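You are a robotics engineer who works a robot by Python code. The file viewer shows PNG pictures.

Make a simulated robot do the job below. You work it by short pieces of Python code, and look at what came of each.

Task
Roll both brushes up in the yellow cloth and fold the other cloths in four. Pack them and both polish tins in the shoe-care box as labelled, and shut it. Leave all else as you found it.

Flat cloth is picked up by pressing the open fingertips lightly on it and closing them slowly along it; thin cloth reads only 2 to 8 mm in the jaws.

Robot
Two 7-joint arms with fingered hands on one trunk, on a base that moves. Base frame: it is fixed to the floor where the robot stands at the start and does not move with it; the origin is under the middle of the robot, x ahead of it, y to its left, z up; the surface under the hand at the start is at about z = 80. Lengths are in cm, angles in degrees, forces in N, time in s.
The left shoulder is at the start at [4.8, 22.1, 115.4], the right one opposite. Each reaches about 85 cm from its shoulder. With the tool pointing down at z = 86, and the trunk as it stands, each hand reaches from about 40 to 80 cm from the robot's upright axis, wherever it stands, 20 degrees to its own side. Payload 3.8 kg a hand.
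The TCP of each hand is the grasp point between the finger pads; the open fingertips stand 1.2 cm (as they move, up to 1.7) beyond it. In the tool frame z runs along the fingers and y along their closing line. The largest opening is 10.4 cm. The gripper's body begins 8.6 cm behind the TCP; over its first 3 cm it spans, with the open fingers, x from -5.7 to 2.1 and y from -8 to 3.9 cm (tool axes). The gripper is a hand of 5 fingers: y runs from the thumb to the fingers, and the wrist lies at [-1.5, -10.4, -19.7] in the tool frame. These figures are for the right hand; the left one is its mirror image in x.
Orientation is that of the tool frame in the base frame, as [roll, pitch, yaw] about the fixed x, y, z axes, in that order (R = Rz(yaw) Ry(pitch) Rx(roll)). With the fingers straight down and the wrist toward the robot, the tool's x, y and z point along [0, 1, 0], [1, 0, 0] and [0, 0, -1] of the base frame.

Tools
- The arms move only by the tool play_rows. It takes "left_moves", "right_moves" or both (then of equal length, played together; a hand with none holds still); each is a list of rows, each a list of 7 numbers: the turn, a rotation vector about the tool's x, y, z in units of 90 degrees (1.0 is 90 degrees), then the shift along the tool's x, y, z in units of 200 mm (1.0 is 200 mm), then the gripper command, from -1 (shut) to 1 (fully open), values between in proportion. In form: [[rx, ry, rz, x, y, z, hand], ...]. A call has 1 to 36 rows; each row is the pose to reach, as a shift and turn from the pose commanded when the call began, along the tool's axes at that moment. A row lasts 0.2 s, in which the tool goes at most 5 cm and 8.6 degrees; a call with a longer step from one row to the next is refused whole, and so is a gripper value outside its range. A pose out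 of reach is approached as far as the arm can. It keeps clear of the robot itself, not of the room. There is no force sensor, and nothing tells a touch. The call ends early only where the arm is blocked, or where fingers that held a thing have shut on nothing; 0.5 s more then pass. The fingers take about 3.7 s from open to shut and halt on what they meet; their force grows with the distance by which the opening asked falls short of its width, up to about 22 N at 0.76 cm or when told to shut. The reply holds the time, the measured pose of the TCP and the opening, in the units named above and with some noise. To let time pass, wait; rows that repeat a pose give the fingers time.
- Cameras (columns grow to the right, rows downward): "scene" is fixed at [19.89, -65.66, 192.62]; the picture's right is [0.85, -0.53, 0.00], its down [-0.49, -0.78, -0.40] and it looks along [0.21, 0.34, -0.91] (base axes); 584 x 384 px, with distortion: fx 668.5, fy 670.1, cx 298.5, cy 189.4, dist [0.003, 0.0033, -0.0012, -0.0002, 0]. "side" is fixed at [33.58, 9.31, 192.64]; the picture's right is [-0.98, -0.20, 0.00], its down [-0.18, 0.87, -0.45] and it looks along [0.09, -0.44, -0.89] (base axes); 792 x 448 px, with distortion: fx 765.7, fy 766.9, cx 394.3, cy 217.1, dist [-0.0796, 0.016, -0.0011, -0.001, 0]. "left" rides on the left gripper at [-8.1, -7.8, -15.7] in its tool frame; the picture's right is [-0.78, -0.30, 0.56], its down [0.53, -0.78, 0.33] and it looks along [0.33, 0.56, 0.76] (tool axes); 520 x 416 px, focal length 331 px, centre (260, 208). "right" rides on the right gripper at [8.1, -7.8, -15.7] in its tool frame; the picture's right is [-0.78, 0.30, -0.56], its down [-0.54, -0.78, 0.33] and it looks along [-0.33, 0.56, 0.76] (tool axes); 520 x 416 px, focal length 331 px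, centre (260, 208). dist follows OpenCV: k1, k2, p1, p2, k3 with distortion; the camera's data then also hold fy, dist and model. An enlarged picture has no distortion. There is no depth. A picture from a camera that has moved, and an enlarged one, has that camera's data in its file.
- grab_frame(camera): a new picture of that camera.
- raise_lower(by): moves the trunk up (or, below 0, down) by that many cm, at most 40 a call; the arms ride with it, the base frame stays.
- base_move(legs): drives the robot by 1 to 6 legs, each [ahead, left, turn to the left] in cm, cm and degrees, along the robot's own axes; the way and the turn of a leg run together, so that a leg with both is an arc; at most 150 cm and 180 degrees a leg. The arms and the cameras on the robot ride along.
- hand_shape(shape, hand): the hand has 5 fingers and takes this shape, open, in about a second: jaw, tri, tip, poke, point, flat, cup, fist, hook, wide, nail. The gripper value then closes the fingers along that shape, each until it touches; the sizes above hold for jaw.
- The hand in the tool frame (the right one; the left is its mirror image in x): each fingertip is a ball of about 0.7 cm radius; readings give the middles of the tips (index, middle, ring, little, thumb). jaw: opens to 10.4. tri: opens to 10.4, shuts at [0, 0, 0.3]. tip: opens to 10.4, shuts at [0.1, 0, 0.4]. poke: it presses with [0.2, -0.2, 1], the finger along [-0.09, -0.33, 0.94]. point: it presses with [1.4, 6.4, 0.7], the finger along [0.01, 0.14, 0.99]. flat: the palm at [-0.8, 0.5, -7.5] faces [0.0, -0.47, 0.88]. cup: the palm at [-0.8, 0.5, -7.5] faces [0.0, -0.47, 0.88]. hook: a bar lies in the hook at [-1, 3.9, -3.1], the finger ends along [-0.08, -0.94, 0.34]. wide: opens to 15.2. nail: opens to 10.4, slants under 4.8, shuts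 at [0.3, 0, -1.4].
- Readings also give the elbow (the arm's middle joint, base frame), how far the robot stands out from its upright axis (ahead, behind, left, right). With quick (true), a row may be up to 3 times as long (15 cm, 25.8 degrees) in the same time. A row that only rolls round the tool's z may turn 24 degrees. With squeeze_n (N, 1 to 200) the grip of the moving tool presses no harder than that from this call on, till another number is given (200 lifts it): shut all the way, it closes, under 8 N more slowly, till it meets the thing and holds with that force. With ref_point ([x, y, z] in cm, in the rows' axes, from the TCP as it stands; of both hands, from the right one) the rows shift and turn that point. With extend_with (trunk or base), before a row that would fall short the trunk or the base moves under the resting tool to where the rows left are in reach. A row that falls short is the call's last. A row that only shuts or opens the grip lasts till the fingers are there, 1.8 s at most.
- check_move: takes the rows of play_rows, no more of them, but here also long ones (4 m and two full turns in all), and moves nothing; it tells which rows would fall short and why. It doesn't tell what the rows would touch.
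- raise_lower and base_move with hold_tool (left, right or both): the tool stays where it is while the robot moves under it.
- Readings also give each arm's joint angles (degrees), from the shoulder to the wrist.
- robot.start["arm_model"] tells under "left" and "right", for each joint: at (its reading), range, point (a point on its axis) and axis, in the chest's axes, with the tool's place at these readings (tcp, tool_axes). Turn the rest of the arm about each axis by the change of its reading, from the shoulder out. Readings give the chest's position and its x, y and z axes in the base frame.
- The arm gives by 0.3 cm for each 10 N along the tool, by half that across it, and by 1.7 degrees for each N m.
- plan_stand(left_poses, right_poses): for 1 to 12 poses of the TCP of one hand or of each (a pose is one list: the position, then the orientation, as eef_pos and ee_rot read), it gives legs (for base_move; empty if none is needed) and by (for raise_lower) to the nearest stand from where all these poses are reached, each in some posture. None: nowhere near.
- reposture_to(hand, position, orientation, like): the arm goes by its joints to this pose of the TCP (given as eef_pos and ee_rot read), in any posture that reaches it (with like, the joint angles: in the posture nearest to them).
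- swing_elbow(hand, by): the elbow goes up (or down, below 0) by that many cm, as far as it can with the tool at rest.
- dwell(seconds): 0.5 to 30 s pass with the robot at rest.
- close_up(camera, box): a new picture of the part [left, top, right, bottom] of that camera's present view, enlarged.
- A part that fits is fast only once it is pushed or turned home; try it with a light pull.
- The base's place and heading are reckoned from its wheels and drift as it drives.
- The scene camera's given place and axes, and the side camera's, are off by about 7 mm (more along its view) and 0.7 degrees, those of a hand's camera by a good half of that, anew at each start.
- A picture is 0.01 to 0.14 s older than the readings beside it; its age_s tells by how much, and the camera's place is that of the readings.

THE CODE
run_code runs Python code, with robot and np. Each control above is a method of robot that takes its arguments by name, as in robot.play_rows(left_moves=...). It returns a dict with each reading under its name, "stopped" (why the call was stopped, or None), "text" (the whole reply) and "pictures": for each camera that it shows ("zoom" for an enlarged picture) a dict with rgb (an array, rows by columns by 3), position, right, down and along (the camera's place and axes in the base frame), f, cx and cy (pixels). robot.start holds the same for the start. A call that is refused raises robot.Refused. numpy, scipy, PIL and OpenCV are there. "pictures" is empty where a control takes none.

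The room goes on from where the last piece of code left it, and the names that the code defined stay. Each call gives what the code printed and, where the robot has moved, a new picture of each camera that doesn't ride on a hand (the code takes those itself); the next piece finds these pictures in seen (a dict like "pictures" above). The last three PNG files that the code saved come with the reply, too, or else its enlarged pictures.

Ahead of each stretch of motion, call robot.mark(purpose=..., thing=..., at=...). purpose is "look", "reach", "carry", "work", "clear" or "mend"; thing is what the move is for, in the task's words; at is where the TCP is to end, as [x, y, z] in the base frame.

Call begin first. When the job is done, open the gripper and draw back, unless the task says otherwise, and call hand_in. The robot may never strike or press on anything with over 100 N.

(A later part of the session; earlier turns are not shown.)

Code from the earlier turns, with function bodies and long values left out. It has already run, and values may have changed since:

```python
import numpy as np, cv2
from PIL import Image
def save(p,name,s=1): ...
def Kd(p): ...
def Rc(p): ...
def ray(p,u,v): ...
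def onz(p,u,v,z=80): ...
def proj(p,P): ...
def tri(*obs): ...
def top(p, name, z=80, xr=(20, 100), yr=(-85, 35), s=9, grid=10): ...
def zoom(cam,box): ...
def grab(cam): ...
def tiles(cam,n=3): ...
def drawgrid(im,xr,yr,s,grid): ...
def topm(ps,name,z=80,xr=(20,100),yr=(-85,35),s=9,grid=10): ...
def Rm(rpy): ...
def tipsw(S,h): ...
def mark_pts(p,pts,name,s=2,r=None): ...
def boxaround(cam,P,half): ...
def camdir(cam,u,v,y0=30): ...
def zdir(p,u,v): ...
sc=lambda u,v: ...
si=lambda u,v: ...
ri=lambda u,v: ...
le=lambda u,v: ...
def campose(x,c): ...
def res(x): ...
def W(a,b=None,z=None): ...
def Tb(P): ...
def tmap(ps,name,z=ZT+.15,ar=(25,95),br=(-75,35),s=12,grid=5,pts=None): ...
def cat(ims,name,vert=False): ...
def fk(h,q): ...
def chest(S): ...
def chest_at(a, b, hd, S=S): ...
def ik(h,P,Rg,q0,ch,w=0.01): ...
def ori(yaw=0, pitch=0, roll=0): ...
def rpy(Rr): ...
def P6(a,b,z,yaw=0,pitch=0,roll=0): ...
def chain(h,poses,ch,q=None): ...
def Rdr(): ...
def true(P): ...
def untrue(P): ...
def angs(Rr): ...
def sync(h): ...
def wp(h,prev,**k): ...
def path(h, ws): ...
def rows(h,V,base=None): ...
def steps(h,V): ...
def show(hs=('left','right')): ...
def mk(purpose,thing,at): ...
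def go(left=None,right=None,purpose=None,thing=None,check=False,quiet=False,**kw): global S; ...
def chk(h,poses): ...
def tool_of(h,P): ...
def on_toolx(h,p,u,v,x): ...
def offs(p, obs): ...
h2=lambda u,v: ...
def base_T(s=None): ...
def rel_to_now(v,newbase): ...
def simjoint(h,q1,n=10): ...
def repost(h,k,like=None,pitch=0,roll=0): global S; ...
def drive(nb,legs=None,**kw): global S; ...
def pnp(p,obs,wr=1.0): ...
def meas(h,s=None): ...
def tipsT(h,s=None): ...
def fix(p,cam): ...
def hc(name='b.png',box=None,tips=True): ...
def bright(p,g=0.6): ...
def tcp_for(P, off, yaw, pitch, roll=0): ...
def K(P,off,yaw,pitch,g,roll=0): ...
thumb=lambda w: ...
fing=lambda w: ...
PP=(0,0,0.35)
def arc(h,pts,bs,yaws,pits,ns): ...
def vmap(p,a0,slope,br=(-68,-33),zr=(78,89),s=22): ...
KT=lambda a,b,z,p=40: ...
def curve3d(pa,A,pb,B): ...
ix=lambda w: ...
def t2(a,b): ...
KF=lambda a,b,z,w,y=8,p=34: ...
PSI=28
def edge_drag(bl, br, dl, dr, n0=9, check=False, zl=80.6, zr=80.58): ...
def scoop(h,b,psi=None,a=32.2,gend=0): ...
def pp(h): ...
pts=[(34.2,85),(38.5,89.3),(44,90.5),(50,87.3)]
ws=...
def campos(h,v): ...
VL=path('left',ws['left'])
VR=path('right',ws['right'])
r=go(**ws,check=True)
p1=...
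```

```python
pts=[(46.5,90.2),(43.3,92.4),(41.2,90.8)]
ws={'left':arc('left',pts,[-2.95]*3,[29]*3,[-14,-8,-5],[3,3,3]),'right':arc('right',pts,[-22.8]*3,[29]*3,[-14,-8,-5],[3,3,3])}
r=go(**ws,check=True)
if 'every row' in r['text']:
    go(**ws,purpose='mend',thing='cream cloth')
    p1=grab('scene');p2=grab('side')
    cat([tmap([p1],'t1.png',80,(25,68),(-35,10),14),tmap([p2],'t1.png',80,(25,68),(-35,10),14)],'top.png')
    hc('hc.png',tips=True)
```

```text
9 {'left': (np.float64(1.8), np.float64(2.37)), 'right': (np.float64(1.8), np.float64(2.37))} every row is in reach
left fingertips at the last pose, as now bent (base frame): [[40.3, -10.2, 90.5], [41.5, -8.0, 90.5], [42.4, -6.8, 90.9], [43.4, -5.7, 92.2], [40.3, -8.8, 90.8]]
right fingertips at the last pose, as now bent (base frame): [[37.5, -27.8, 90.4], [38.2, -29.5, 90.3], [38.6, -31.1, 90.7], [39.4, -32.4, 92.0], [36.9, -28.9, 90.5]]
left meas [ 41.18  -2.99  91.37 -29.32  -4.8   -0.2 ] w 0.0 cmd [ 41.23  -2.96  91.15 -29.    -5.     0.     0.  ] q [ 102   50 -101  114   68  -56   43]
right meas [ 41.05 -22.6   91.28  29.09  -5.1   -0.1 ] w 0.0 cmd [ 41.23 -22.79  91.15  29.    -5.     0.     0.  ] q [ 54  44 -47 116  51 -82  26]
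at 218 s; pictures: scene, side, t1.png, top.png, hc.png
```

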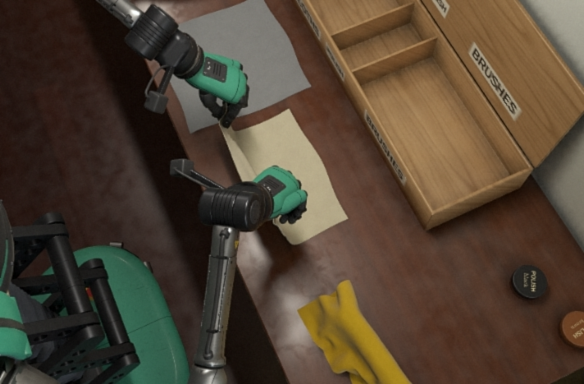

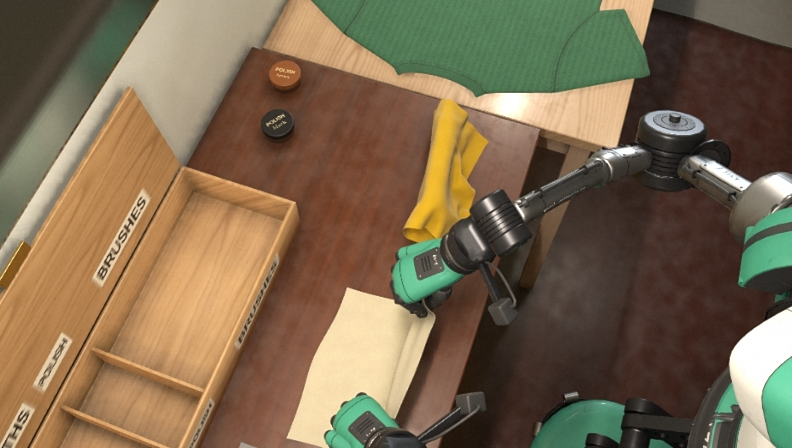

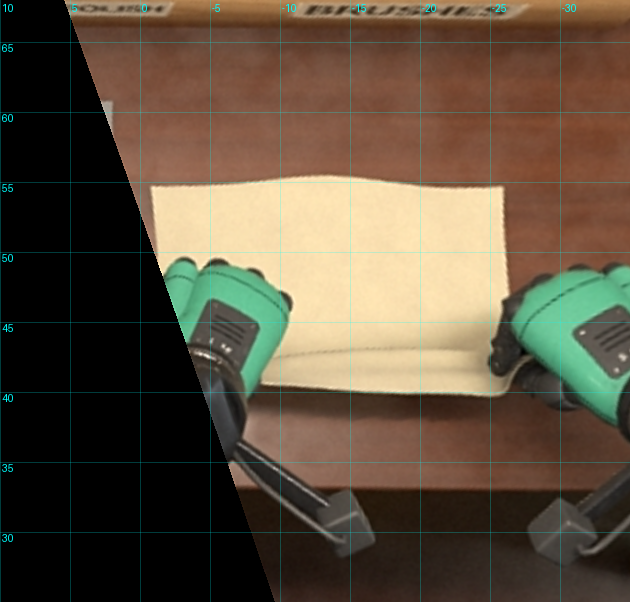

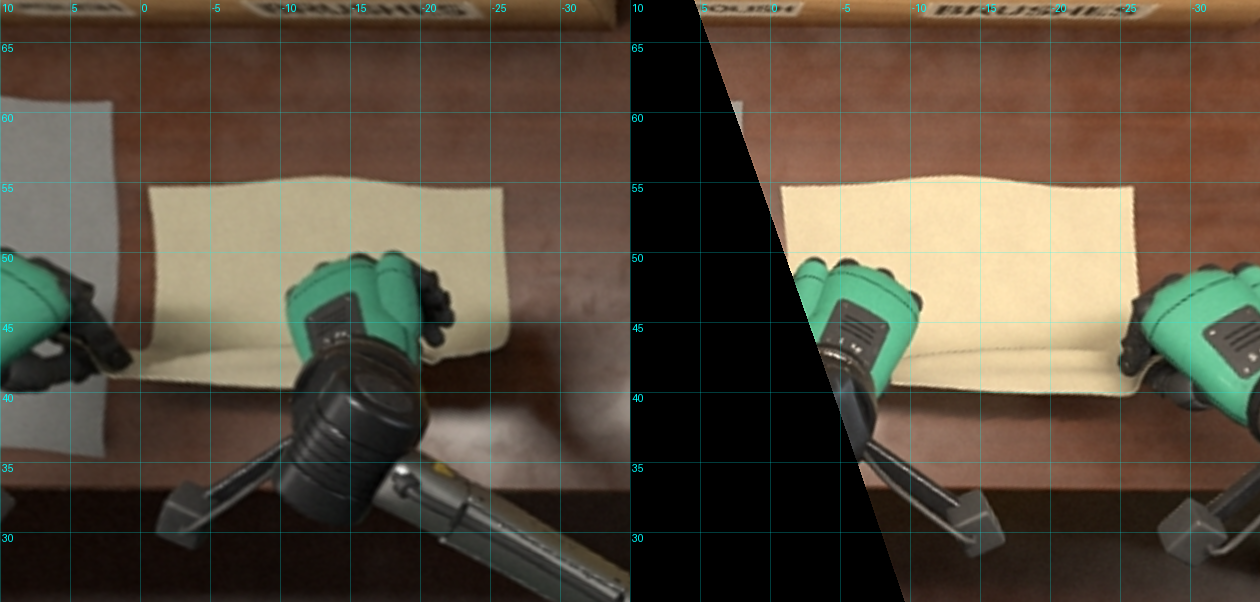

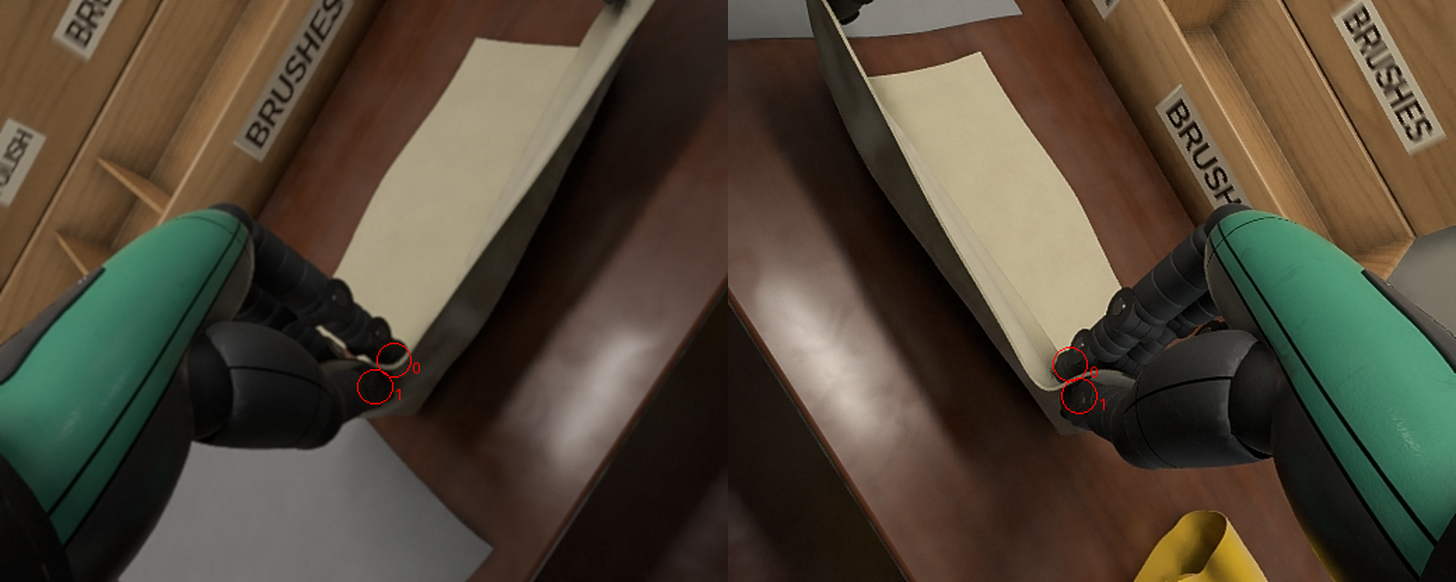

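```python
pts=[(43.2,89.7),(47.2,85.7),(51.0,81.9)]
ws={'left':arc('left',pts,[-3.1,-3.3,-3.4],[29,28,28],[-8,-17,-24],[2,4,4]),'right':arc('right',pts,[-22.95,-23.15,-23.25],[29,28,28],[-8,-17,-24],[2,4,4])}
VL=path('left',ws['left']);VR=path('right',ws['right'])
print([round(float(np.linalg.norm(campos('left',a)-campos('right',b))),1) for a,b in zip(VL,VR)])
ws={'left':arc('left',pts,[-3.1,-3.3,-3.4],[29,31,33],[-8,-16,-22],[2,4,4]),'right':arc('right',pts,[-22.95,-23.15,-23.25],[29,31,33],[-8,-16,-22],[2,4,4])}
VL=path('left',ws['left']);VR=path('right',ws['right'])
print([round(float(np.linalg.norm(campos('left',a)-campos('right',b))),1) for a,b in zip(VL,VR)])
r=go(**ws,check=True)
if 'every row' in r['text']:
    go(**ws,purpose='work',thing='cream cloth')
    p1=grab('scene');p2=grab('side')
    cat([tmap([p1],'t1.png',80,(25,68),(-35,10),14),tmap([p2],'t1.png',80,(25,68),(-35,10),14)],'top.png')
    hc('hc.png',tips=True)
```

```text
[11.5, 11.0, 10.4, 9.6, 8.8, 8.1, 7.5, 6.9, 6.4, 6.1]
[11.5, 11.0, 10.5, 10.0, 9.6, 9.1, 8.7, 8.2, 7.8, 7.6]
10 {'left': (np.float64(1.63), np.float64(2.21)), 'right': (np.float64(1.63), np.float64(2.21))} every row is in reach
left fingertips at the last pose, as now bent (base frame): [[49.8, -11.8, 81.5], [51.2, -9.7, 81.6], [52.2, -8.6, 82.0], [53.6, -7.8, 83.2], [50.0, -10.5, 82.0]]
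right fingertips at the last pose, as now bent (base frame): [[47.1, -29.5, 81.4], [47.8, -31.2, 81.3], [48.5, -32.7, 81.8], [49.8, -33.8, 82.9], [46.7, -30.6, 81.9]]
left meas [ 51.07  -3.6   82.47 -33.22 -21.5   -0.32] w 0.0 cmd [ 51.11  -3.47  82.22 -33.   -22.     0.     0.  ] q [  92   22 -101   65   88  -61   11]
right meas [ 51.05 -22.97  82.42  32.94 -21.8    0.11] w 0.0 cmd [ 51.11 -23.18  82.22  33.   -22.     0.     0.  ] q [ 66  22 -55  69  54 -82   2]
at 221 s; pictures: scene, side, t1.png, top.png, hc.png
```

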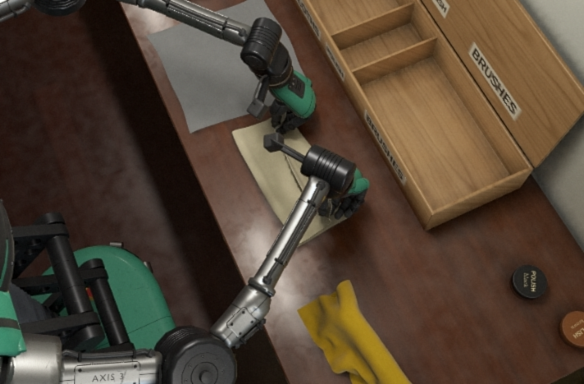

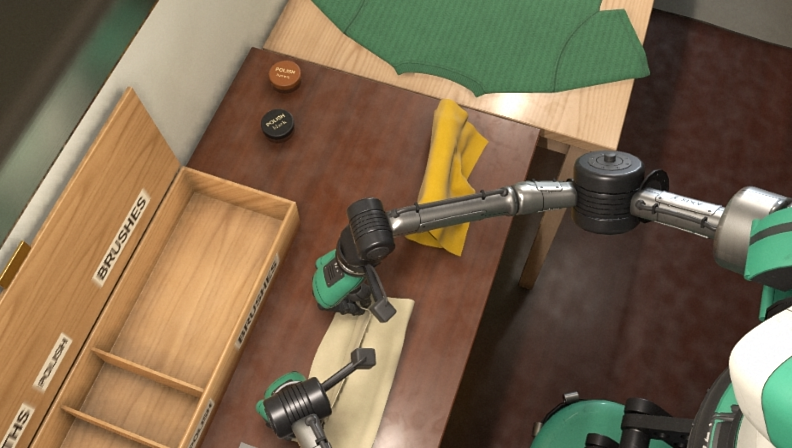

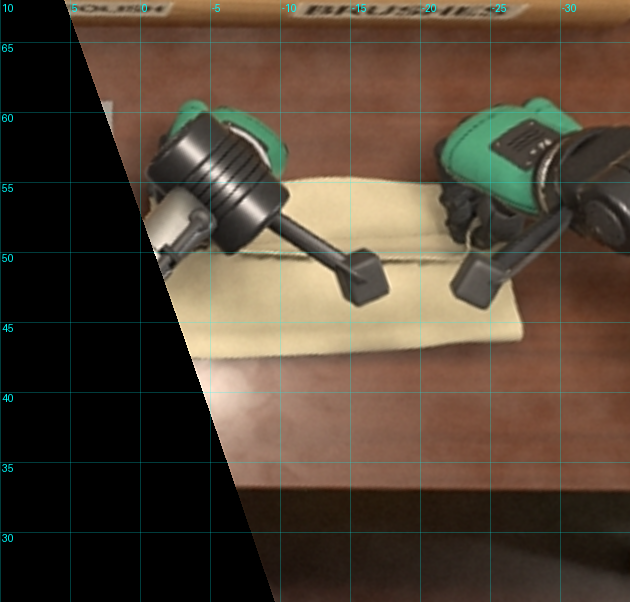

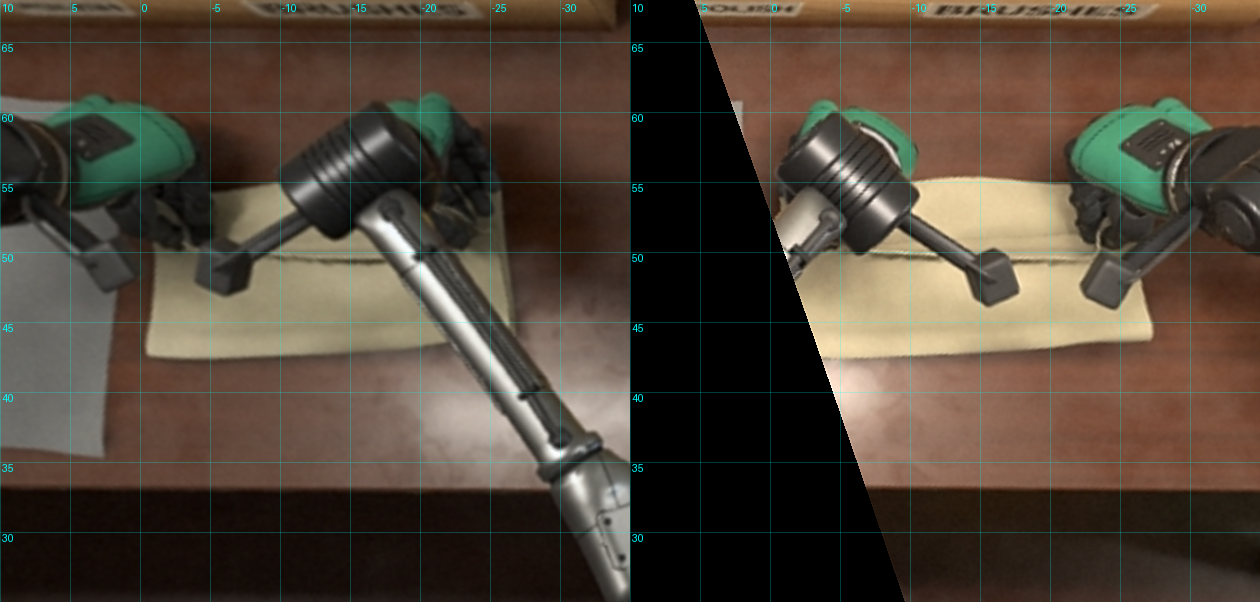

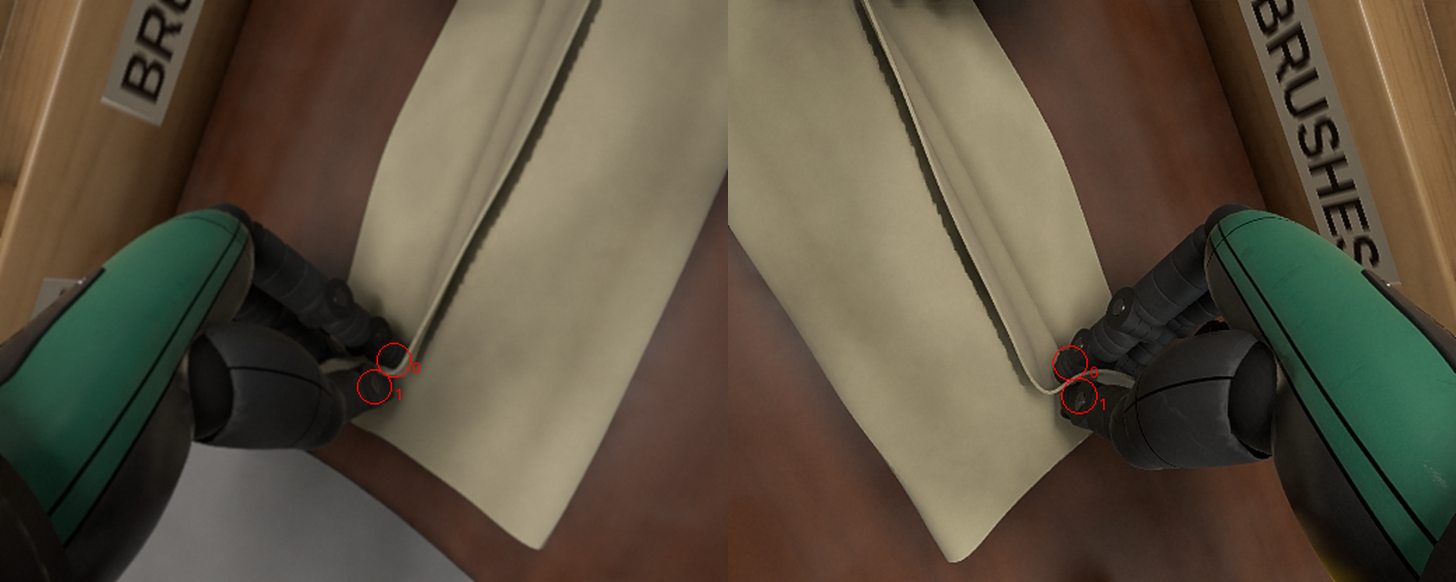

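```python
pl=grab('left');pr=grab('right')
zl=zoom('left',[200,0,520,320]);zr=zoom('right',[0,0,320,320])
def im(p): return Image.fromarray(p['rgb'])
print(zl['rgb'].shape)
save(zl,'zl.png',1.3);save(zr,'zr.png',1.3)
zs=zoom('side',[290,260,440,448]);save(zs,'zs.png',1.2)
print(tipsT('left'),tipsT('right'))
```

```text
(416, 520, 3)
[[50.50560616 -4.68910948 81.85866462]
 [51.71121211 -2.50206125 81.95050341]
 [52.62488902 -1.18565462 82.27847916]
 [53.88460176 -0.31622622 83.47188523]
 [50.6178367  -3.45803358 82.34943588]] [[ 50.74242921 -22.19189363  81.95905441]
 [ 51.6850296  -23.71388462  81.89465004]
 [ 52.51992722 -25.22325768  82.34845498]
 [ 53.85098978 -26.16290094  83.46000481]
 [ 50.38220481 -23.40256391  82.43854982]]
at 221 s; pictures: zl.png, zr.png, zs.png
```

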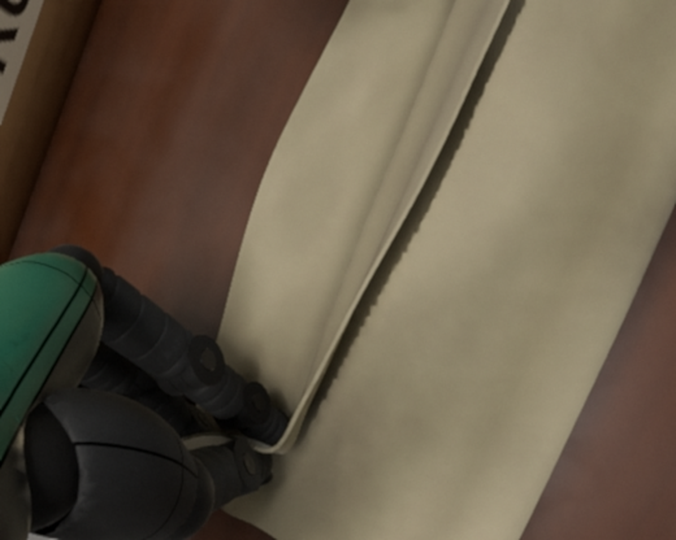

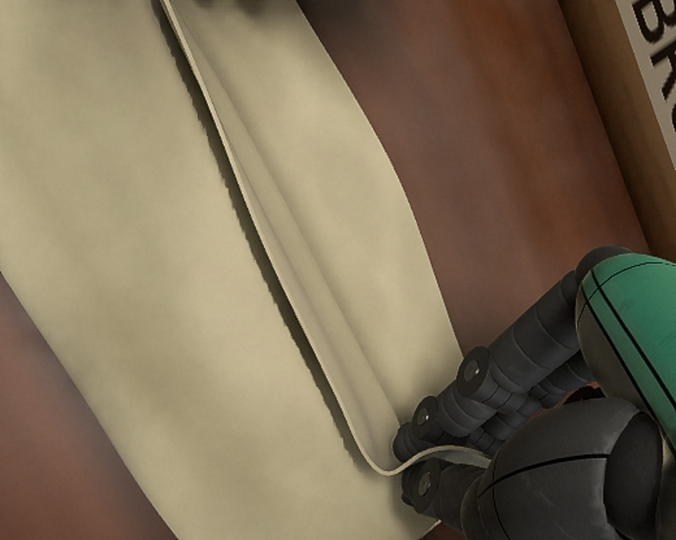

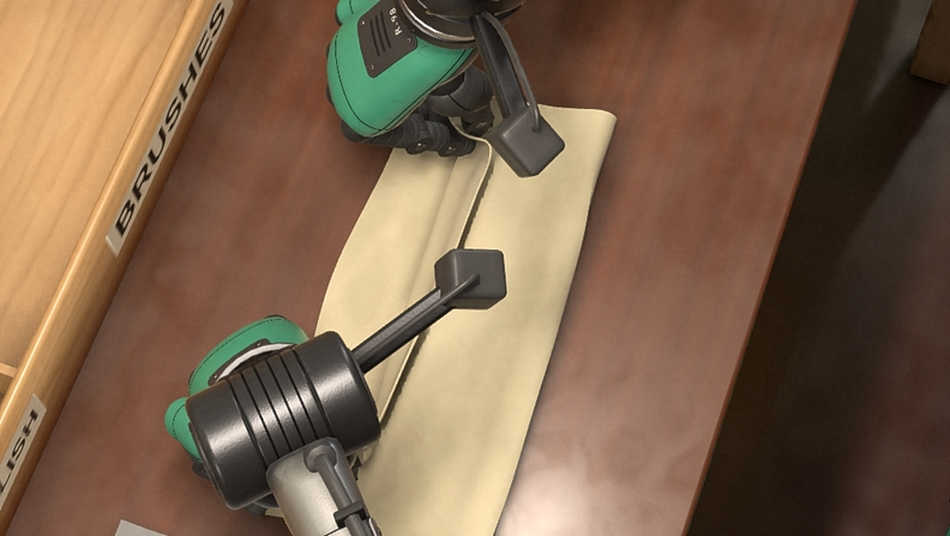

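```python
pts=[(53.3,81.55)]
ws={'left':arc('left',pts,[-3.3],[33],[-24],[4]),'right':arc('right',pts,[-23.35],[33],[-24],[4])}
r=go(**ws,check=True)
if 'every row' in r['text']:
    go(**ws,purpose='work',thing='cream cloth')
    p1=grab('scene');p2=grab('side')
    cat([tmap([p1],'t1.png',80,(35,62),(-32,5),18),tmap([p2],'t1.png',80,(35,62),(-32,5),18)],'top.png')
    hc('hc.png',tips=True)
    zs=zoom('side',[290,260,440,448]);save(zs,'zs.png',1.2)
```

```text
4 {'left': (np.float64(0.69), np.float64(0.59)), 'right': (np.float64(0.69), np.float64(0.59))} every row is in reach
left fingertips at the last pose, as now bent (base frame): [[52.1, -12.0, 81.1], [53.5, -9.9, 81.2], [54.5, -8.8, 81.6], [56.0, -8.1, 82.8], [52.3, -10.7, 81.6]]
right fingertips at the last pose, as now bent (base frame): [[49.4, -29.9, 81.0], [50.1, -31.5, 80.9], [50.8, -33.1, 81.4], [52.1, -34.2, 82.5], [49.0, -31.0, 81.5]]
left meas [ 53.39  -3.5   82.11 -33.33 -23.6   -0.33] w 0.0 cmd [ 53.42  -3.38  81.87 -33.   -24.     0.     0.  ] q [ 91  15 -99  51  91 -64   3]
right meas [ 53.36 -23.03  82.11  33.34 -23.8    0.11] w 0.0 cmd [ 53.42 -23.27  81.87  33.   -24.     0.     0.  ] q [ 70  16 -55  56  54 -81  -3]
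at 222 s; pictures: scene, side, top.png, hc.png, zs.png
```

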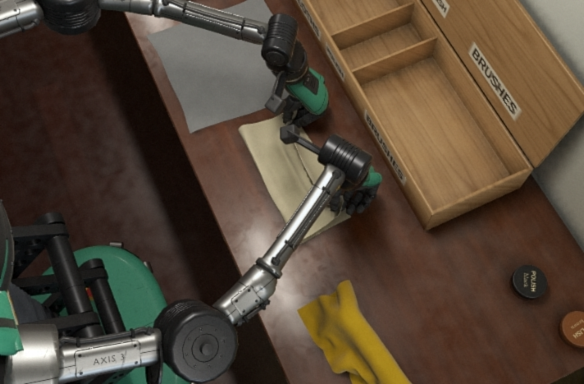

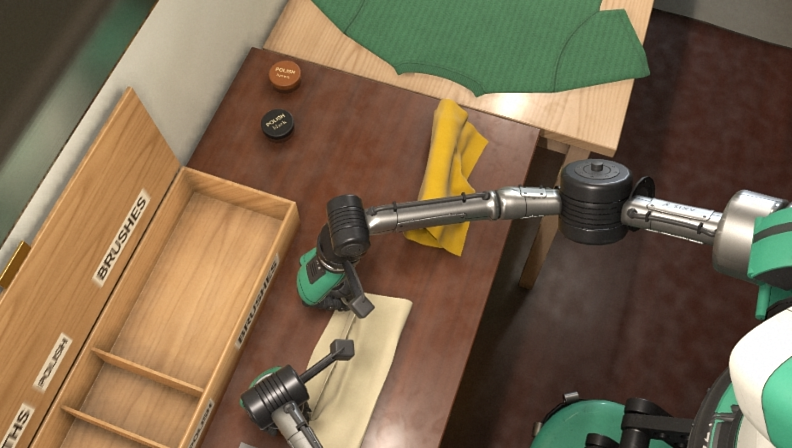

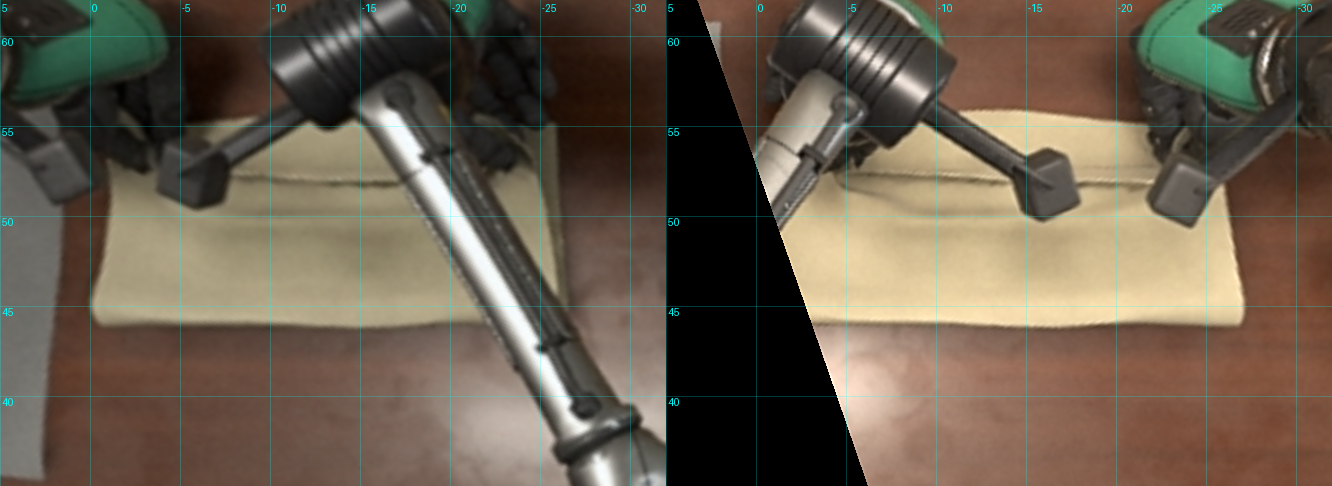

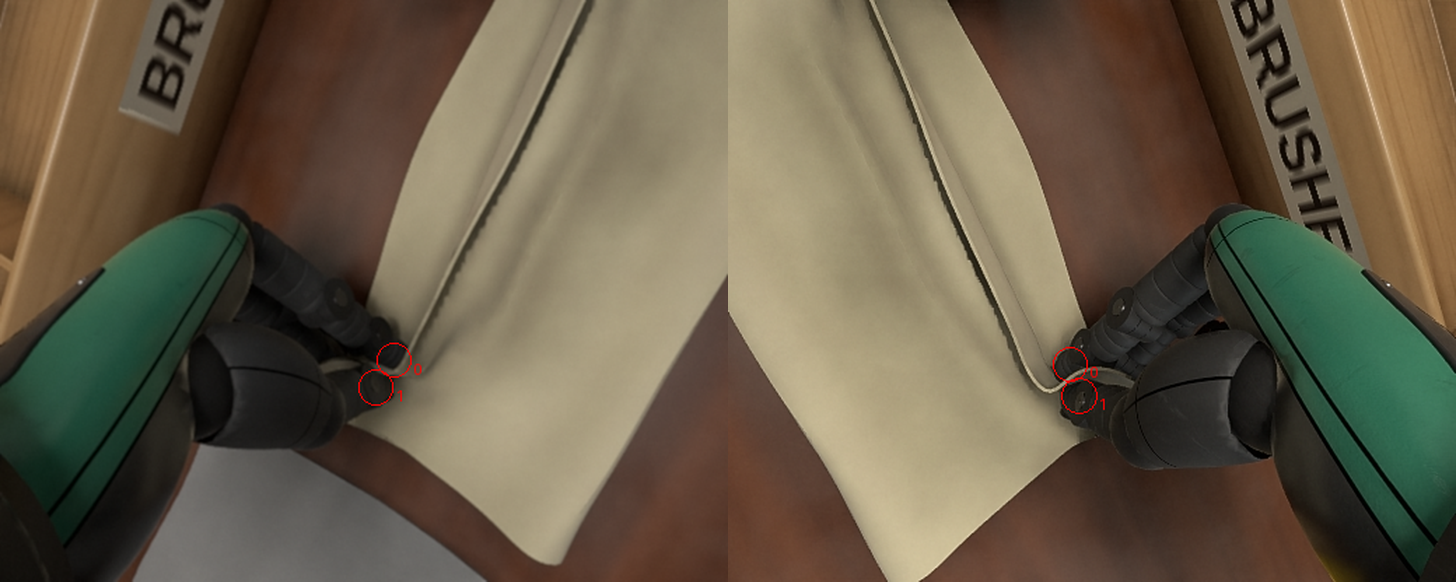

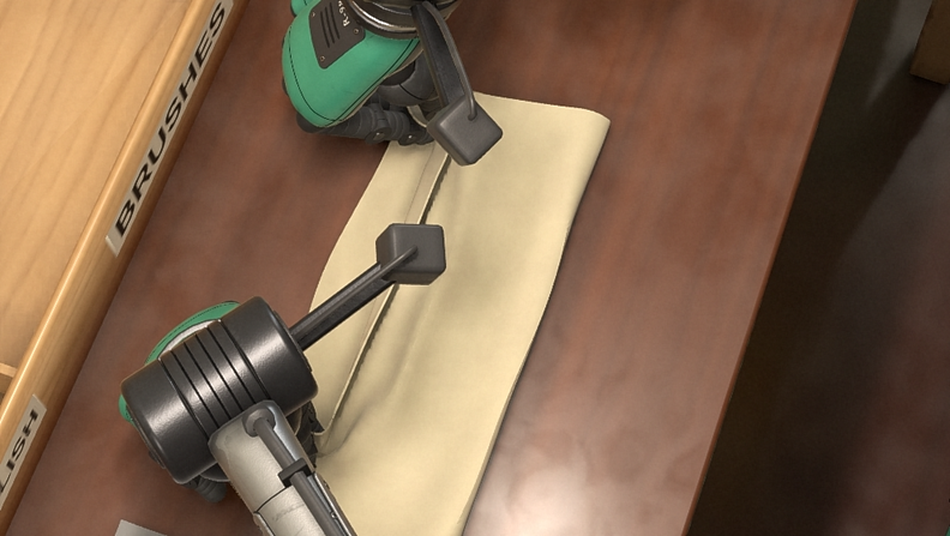

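```python
ws={}
for h,sg,b in (('left',-1,-3.2),('right',1,-23.45)):
    bt=b-sg*0.3
    ws[h]=[(3,K((53.2,bt,82.1),thumb(1.6),sg*33,-20,1.6)),(4,K((55.9,bt,81.55),thumb(2.2),sg*32,-9,2.2)),(3,K((56.2,bt,84.5),thumb(3.5),sg*32,-2,3.5)),(3,K((54.0,bt-sg*1.0,87),thumb(5),sg*32,10,5))]
    V=path(h,ws[h]); print(h,[[float(x) for x in (v[:3]+Tb(ori(*v[3:6])@np.array(fing(v[6])))).round(1)[[0,2]]] for v in V])
r=go(**ws,check=True)
if 'every row' in r['text']:
    go(**ws,purpose='clear',thing='cream cloth')
    p1=grab('scene');p2=grab('side')
    cat([tmap([p1],'t1.png',80,(35,62),(-32,5),18),tmap([p2],'t1.png',80,(35,62),(-32,5),18)],'top.png')
    hc('hc.png',tips=True)
    zs=zoom('side',[290,260,440,448]);save(zs,'zs.png',1.2)
```

```text
left [[54.2, 81.1], [54.9, 81.0], [55.6, 80.9], [56.4, 80.9], [57.3, 80.9], [58.3, 80.8], [59.0, 80.9], [59.5, 81.5], [60.1, 82.8], [60.4, 84.2], [60.3, 85.6], [59.8, 87.1], [59.4, 88.0]]
right [[54.2, 81.1], [54.9, 81.0], [55.6, 80.9], [56.4, 80.9], [57.3, 80.9], [58.3, 80.8], [59.0, 80.9], [59.5, 81.5], [60.1, 82.8], [60.4, 84.2], [60.3, 85.6], [59.8, 87.1], [59.4, 88.0]]
13 {'left': (np.float64(1.48), np.float64(4.89)), 'right': (np.float64(1.48), np.float64(4.89))} every row is in reach
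left fingertips at the last pose, as now bent (base frame): [[55.6, -12.8, 87.3], [57.0, -10.7, 87.3], [57.8, -9.4, 87.6], [58.6, -8.2, 88.9], [55.6, -11.4, 87.4]]
right fingertips at the last pose, as now bent (base frame): [[52.9, -30.0, 87.2], [53.7, -31.6, 87.1], [54.1, -33.3, 87.4], [54.7, -34.7, 88.7], [52.3, -31.1, 87.1]]
left meas [ 56.62  -3.44  87.95 -31.98  10.    -0.1 ] w 4.83 cmd [ 56.7   -3.58  87.87 -32.    10.     0.     5.  ] q [  93   38 -100   83   70  -32   25]
right meas [ 56.66 -22.96  87.92  32.04  10.    -0.2 ] w 4.8 cmd [ 56.7  -23.07  87.87  32.    10.     0.     5.  ] q [ 56  33 -46  85  51 -55   3]
at 225 s; pictures: scene, side, top.png, hc.png, zs.png
```

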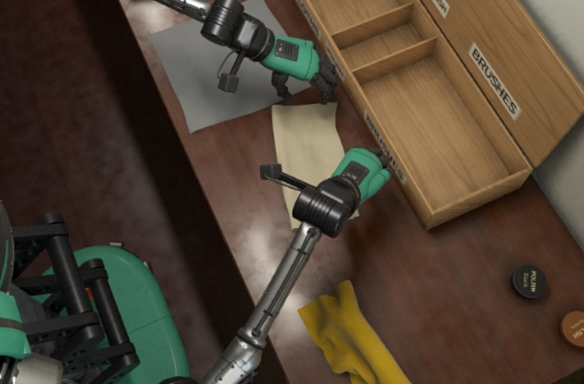

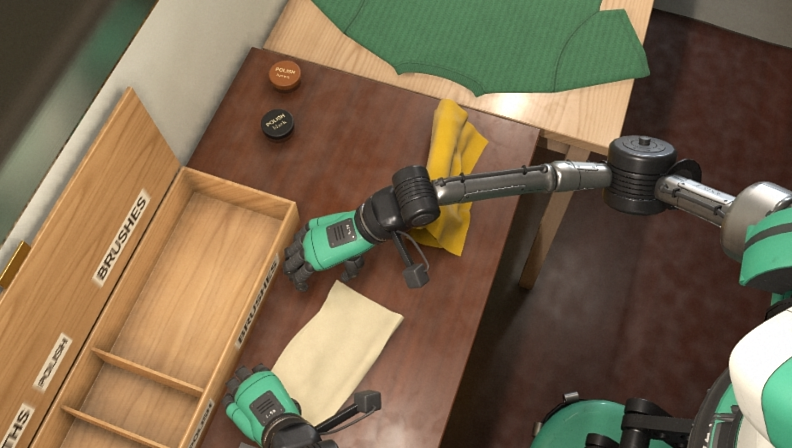

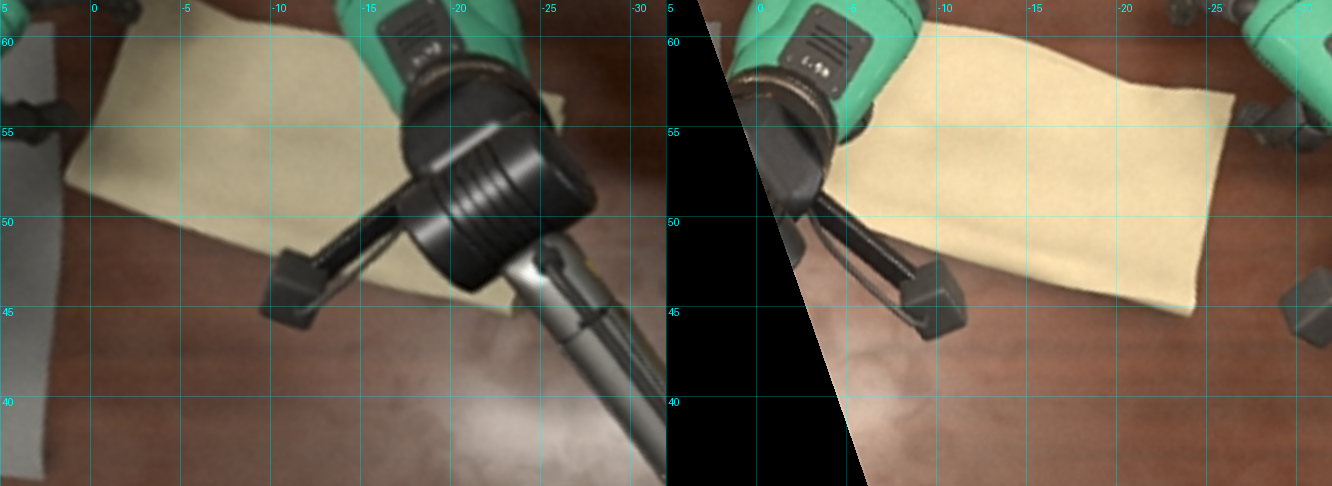

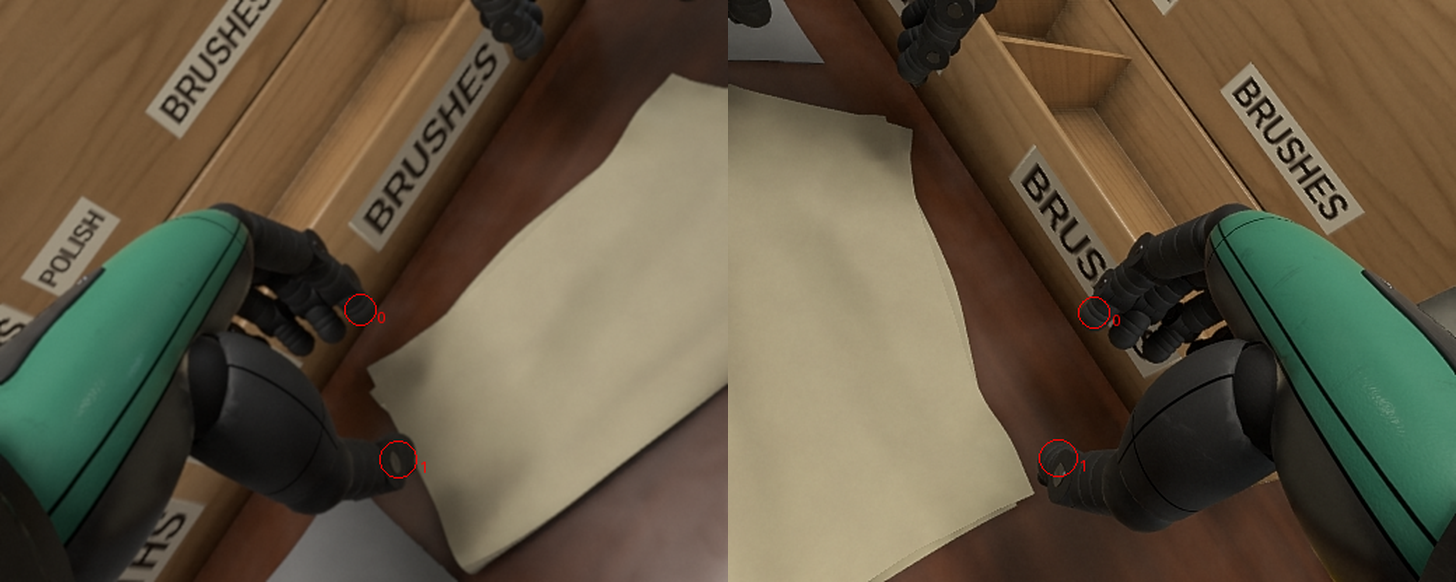

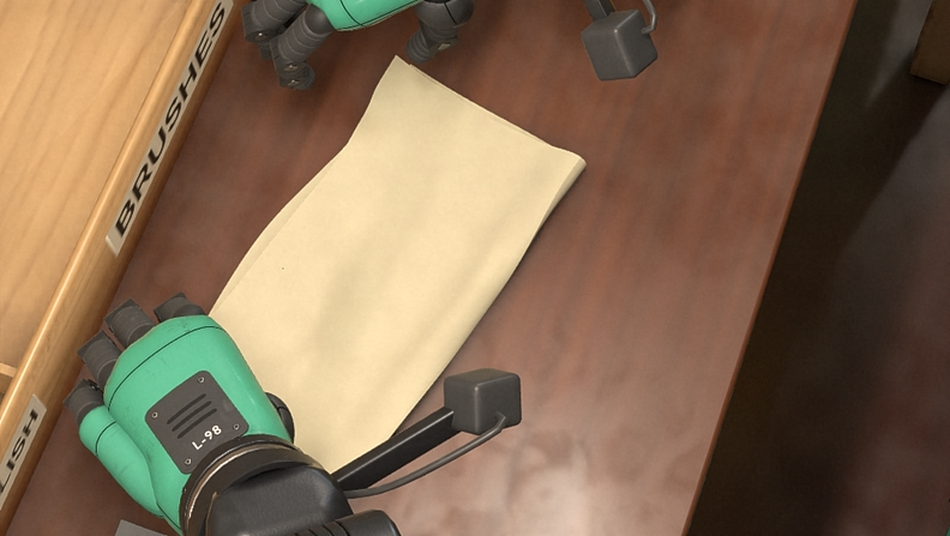

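```python
pl=grab('left');pr=grab('right');p1=grab('scene');p2=grab('side')
cat([tmap([p],'t1.png',80.2,(40,68),(-30,5),18) for p in (pl,pr)],'top.png')
cat([tmap([p],'t1.png',80.2,(40,68),(-30,5),18) for p in (p1,p2)],'top2.png')
```

```text
at 225 s; pictures: top.png, t1.png, top2.png
```

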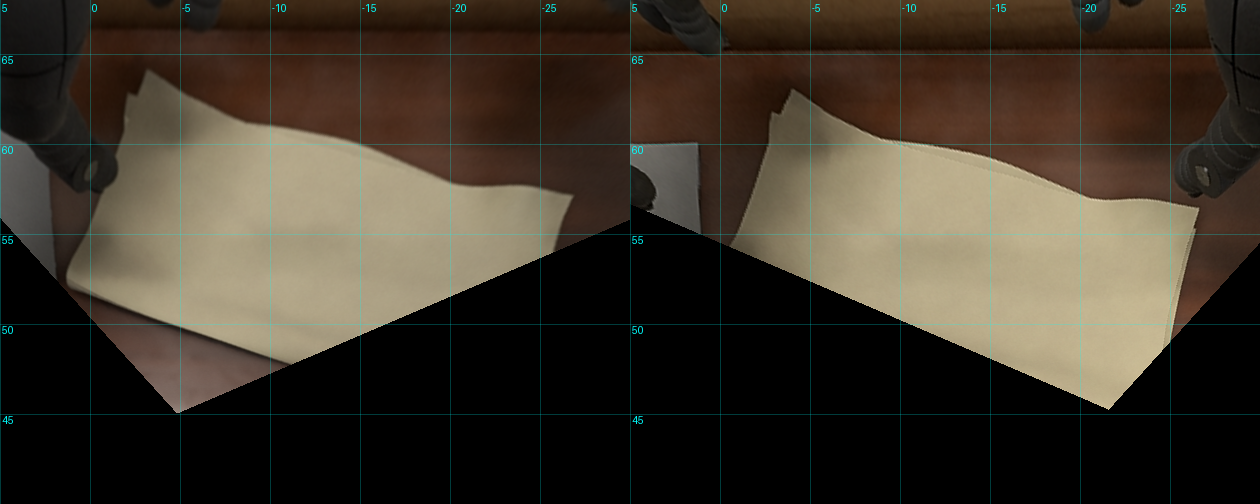

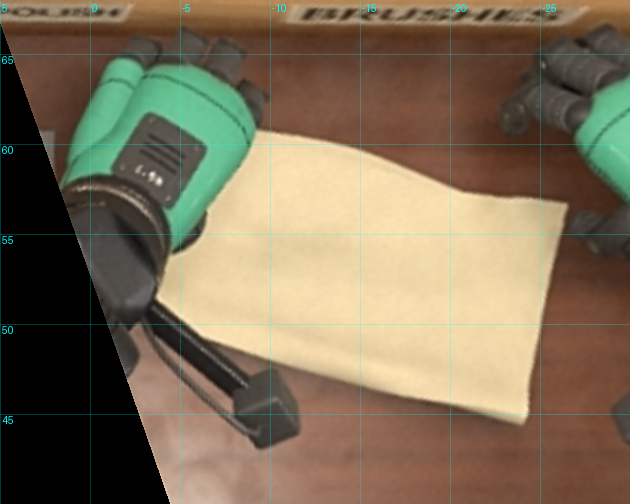

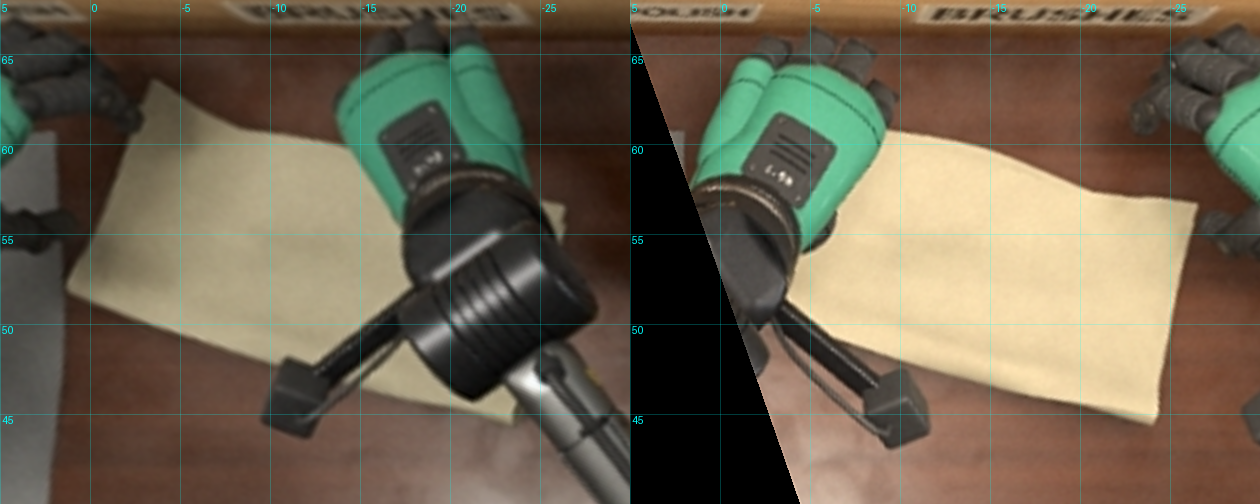

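```python
def spin_plan(c0,yaw0,c1,yaw1,zc,w=10.2,din=3.6,n=11):
    out=[]
    for t in np.linspace(0,1,n+1):
        y=yaw0+(yaw1-yaw0)*t; c=np.array(c0)*(1-t)+np.array(c1)*t
        out.append((c,y))
    return out
u=np.array([np.cos(np.radians(73.8)),np.sin(np.radians(73.8))])
c0=np.array([50.6,-25.15])+u*(3.6+5.88); c1=np.array([40.1,-25.0])
print(c0)
wr=[(8,dict(a=c0[0],b=c0[1]-1,z=84.5,yaw=70,pitch=2,g=10.2)),(3,dict(a=c0[0],b=c0[1],z=81.7,yaw=73.8,pitch=1.2)),(2,dict(z=81.0))]
t=0.27; cm=c0*(1-t)+c1*t
wr+=[(4,dict(a=cm[0],b=cm[1],yaw=73.8*(1-t)))]
wl=[(4,dict(a=52,b=7,z=92,yaw=-24,pitch=14)),(8,dict(a=42,b=20,z=98,yaw=-5,pitch=20,g=8))]
VL=path('left',wl);VR=path('right',wr)
r=go(left=wl,right=wr,check=True)
r2=go(right=wr+[(9,dict(a=c1[0],b=c1[1],yaw=0))],check=True)
```

```text
[ 53.24483569 -16.04641586]
17 {'left': (np.float64(3.76), np.float64(2.86)), 'right': (np.float64(1.45), np.float64(6.75))} every row is in reach
left fingertips at the last pose, as now bent (base frame): [[47.3, 12.4, 98.5], [47.7, 14.1, 98.5], [47.9, 15.7, 98.9], [48.0, 17.3, 100.1], [41.4, 14.3, 96.4]]
right fingertips at the last pose, as now bent (base frame): [[48.3, -22.7, 80.3], [49.5, -23.9, 80.3], [50.8, -25.0, 80.7], [52.0, -25.9, 81.9], [44.3, -27.8, 80.3]]
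26 {'right': (np.float64(1.48), np.float64(6.85))} every row is in reach
right fingertips at the last pose, as now bent (base frame): [[39.5, -30.5, 80.3], [39.3, -32.2, 80.3], [39.0, -33.9, 80.7], [39.0, -35.4, 81.9], [32.9, -30.3, 80.3]]
at 225 s; pictures: scene, side
```

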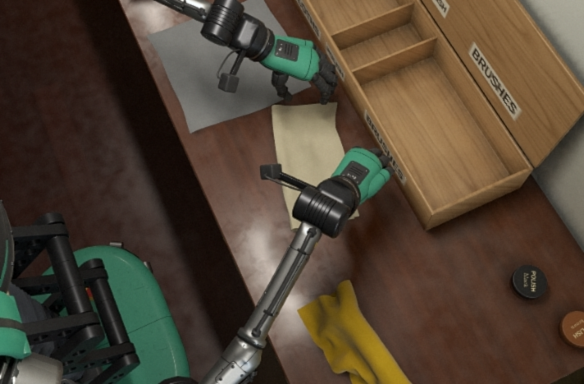

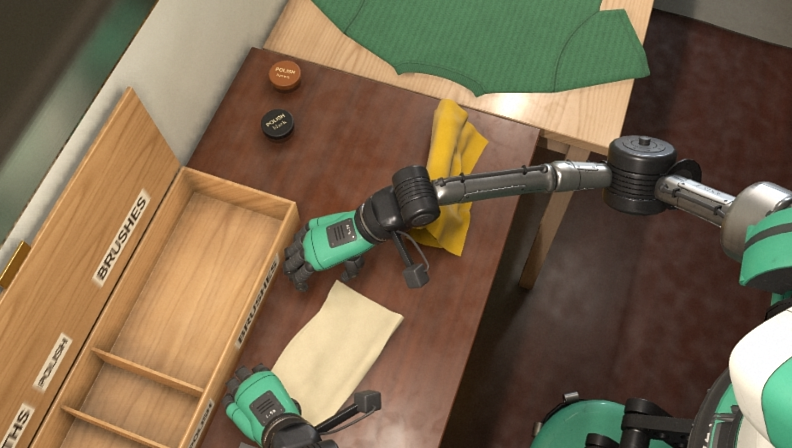

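```python
go(left=wl,right=wr,purpose='work',thing='cream cloth')
p1=grab('scene');p2=grab('side')
cat([tmap([p],'t1.png',80.2,(28,68),(-35,5),15) for p in (p1,p2)],'top2.png')
hc('hc.png',tips=True)
pl=grab('left');save(pl,'left.png',2)
```

```text
left meas [41.97 20.18 97.95 -5.2  20.2   0.  ] w 8.01 cmd [42. 20. 98. -5. 20.  0.  8.] q [ 96  95 -93 130  46 -40  51]
right meas [ 49.66 -18.38  81.11  53.8    1.3   -0.2 ] w 9.9 cmd [ 49.7  -18.46  81.    53.87   1.2    0.    10.2 ] q [ 54  31 -53  84  63 -59 -17]
at 229 s; pictures: scene, side, top2.png, hc.png, left.png
```

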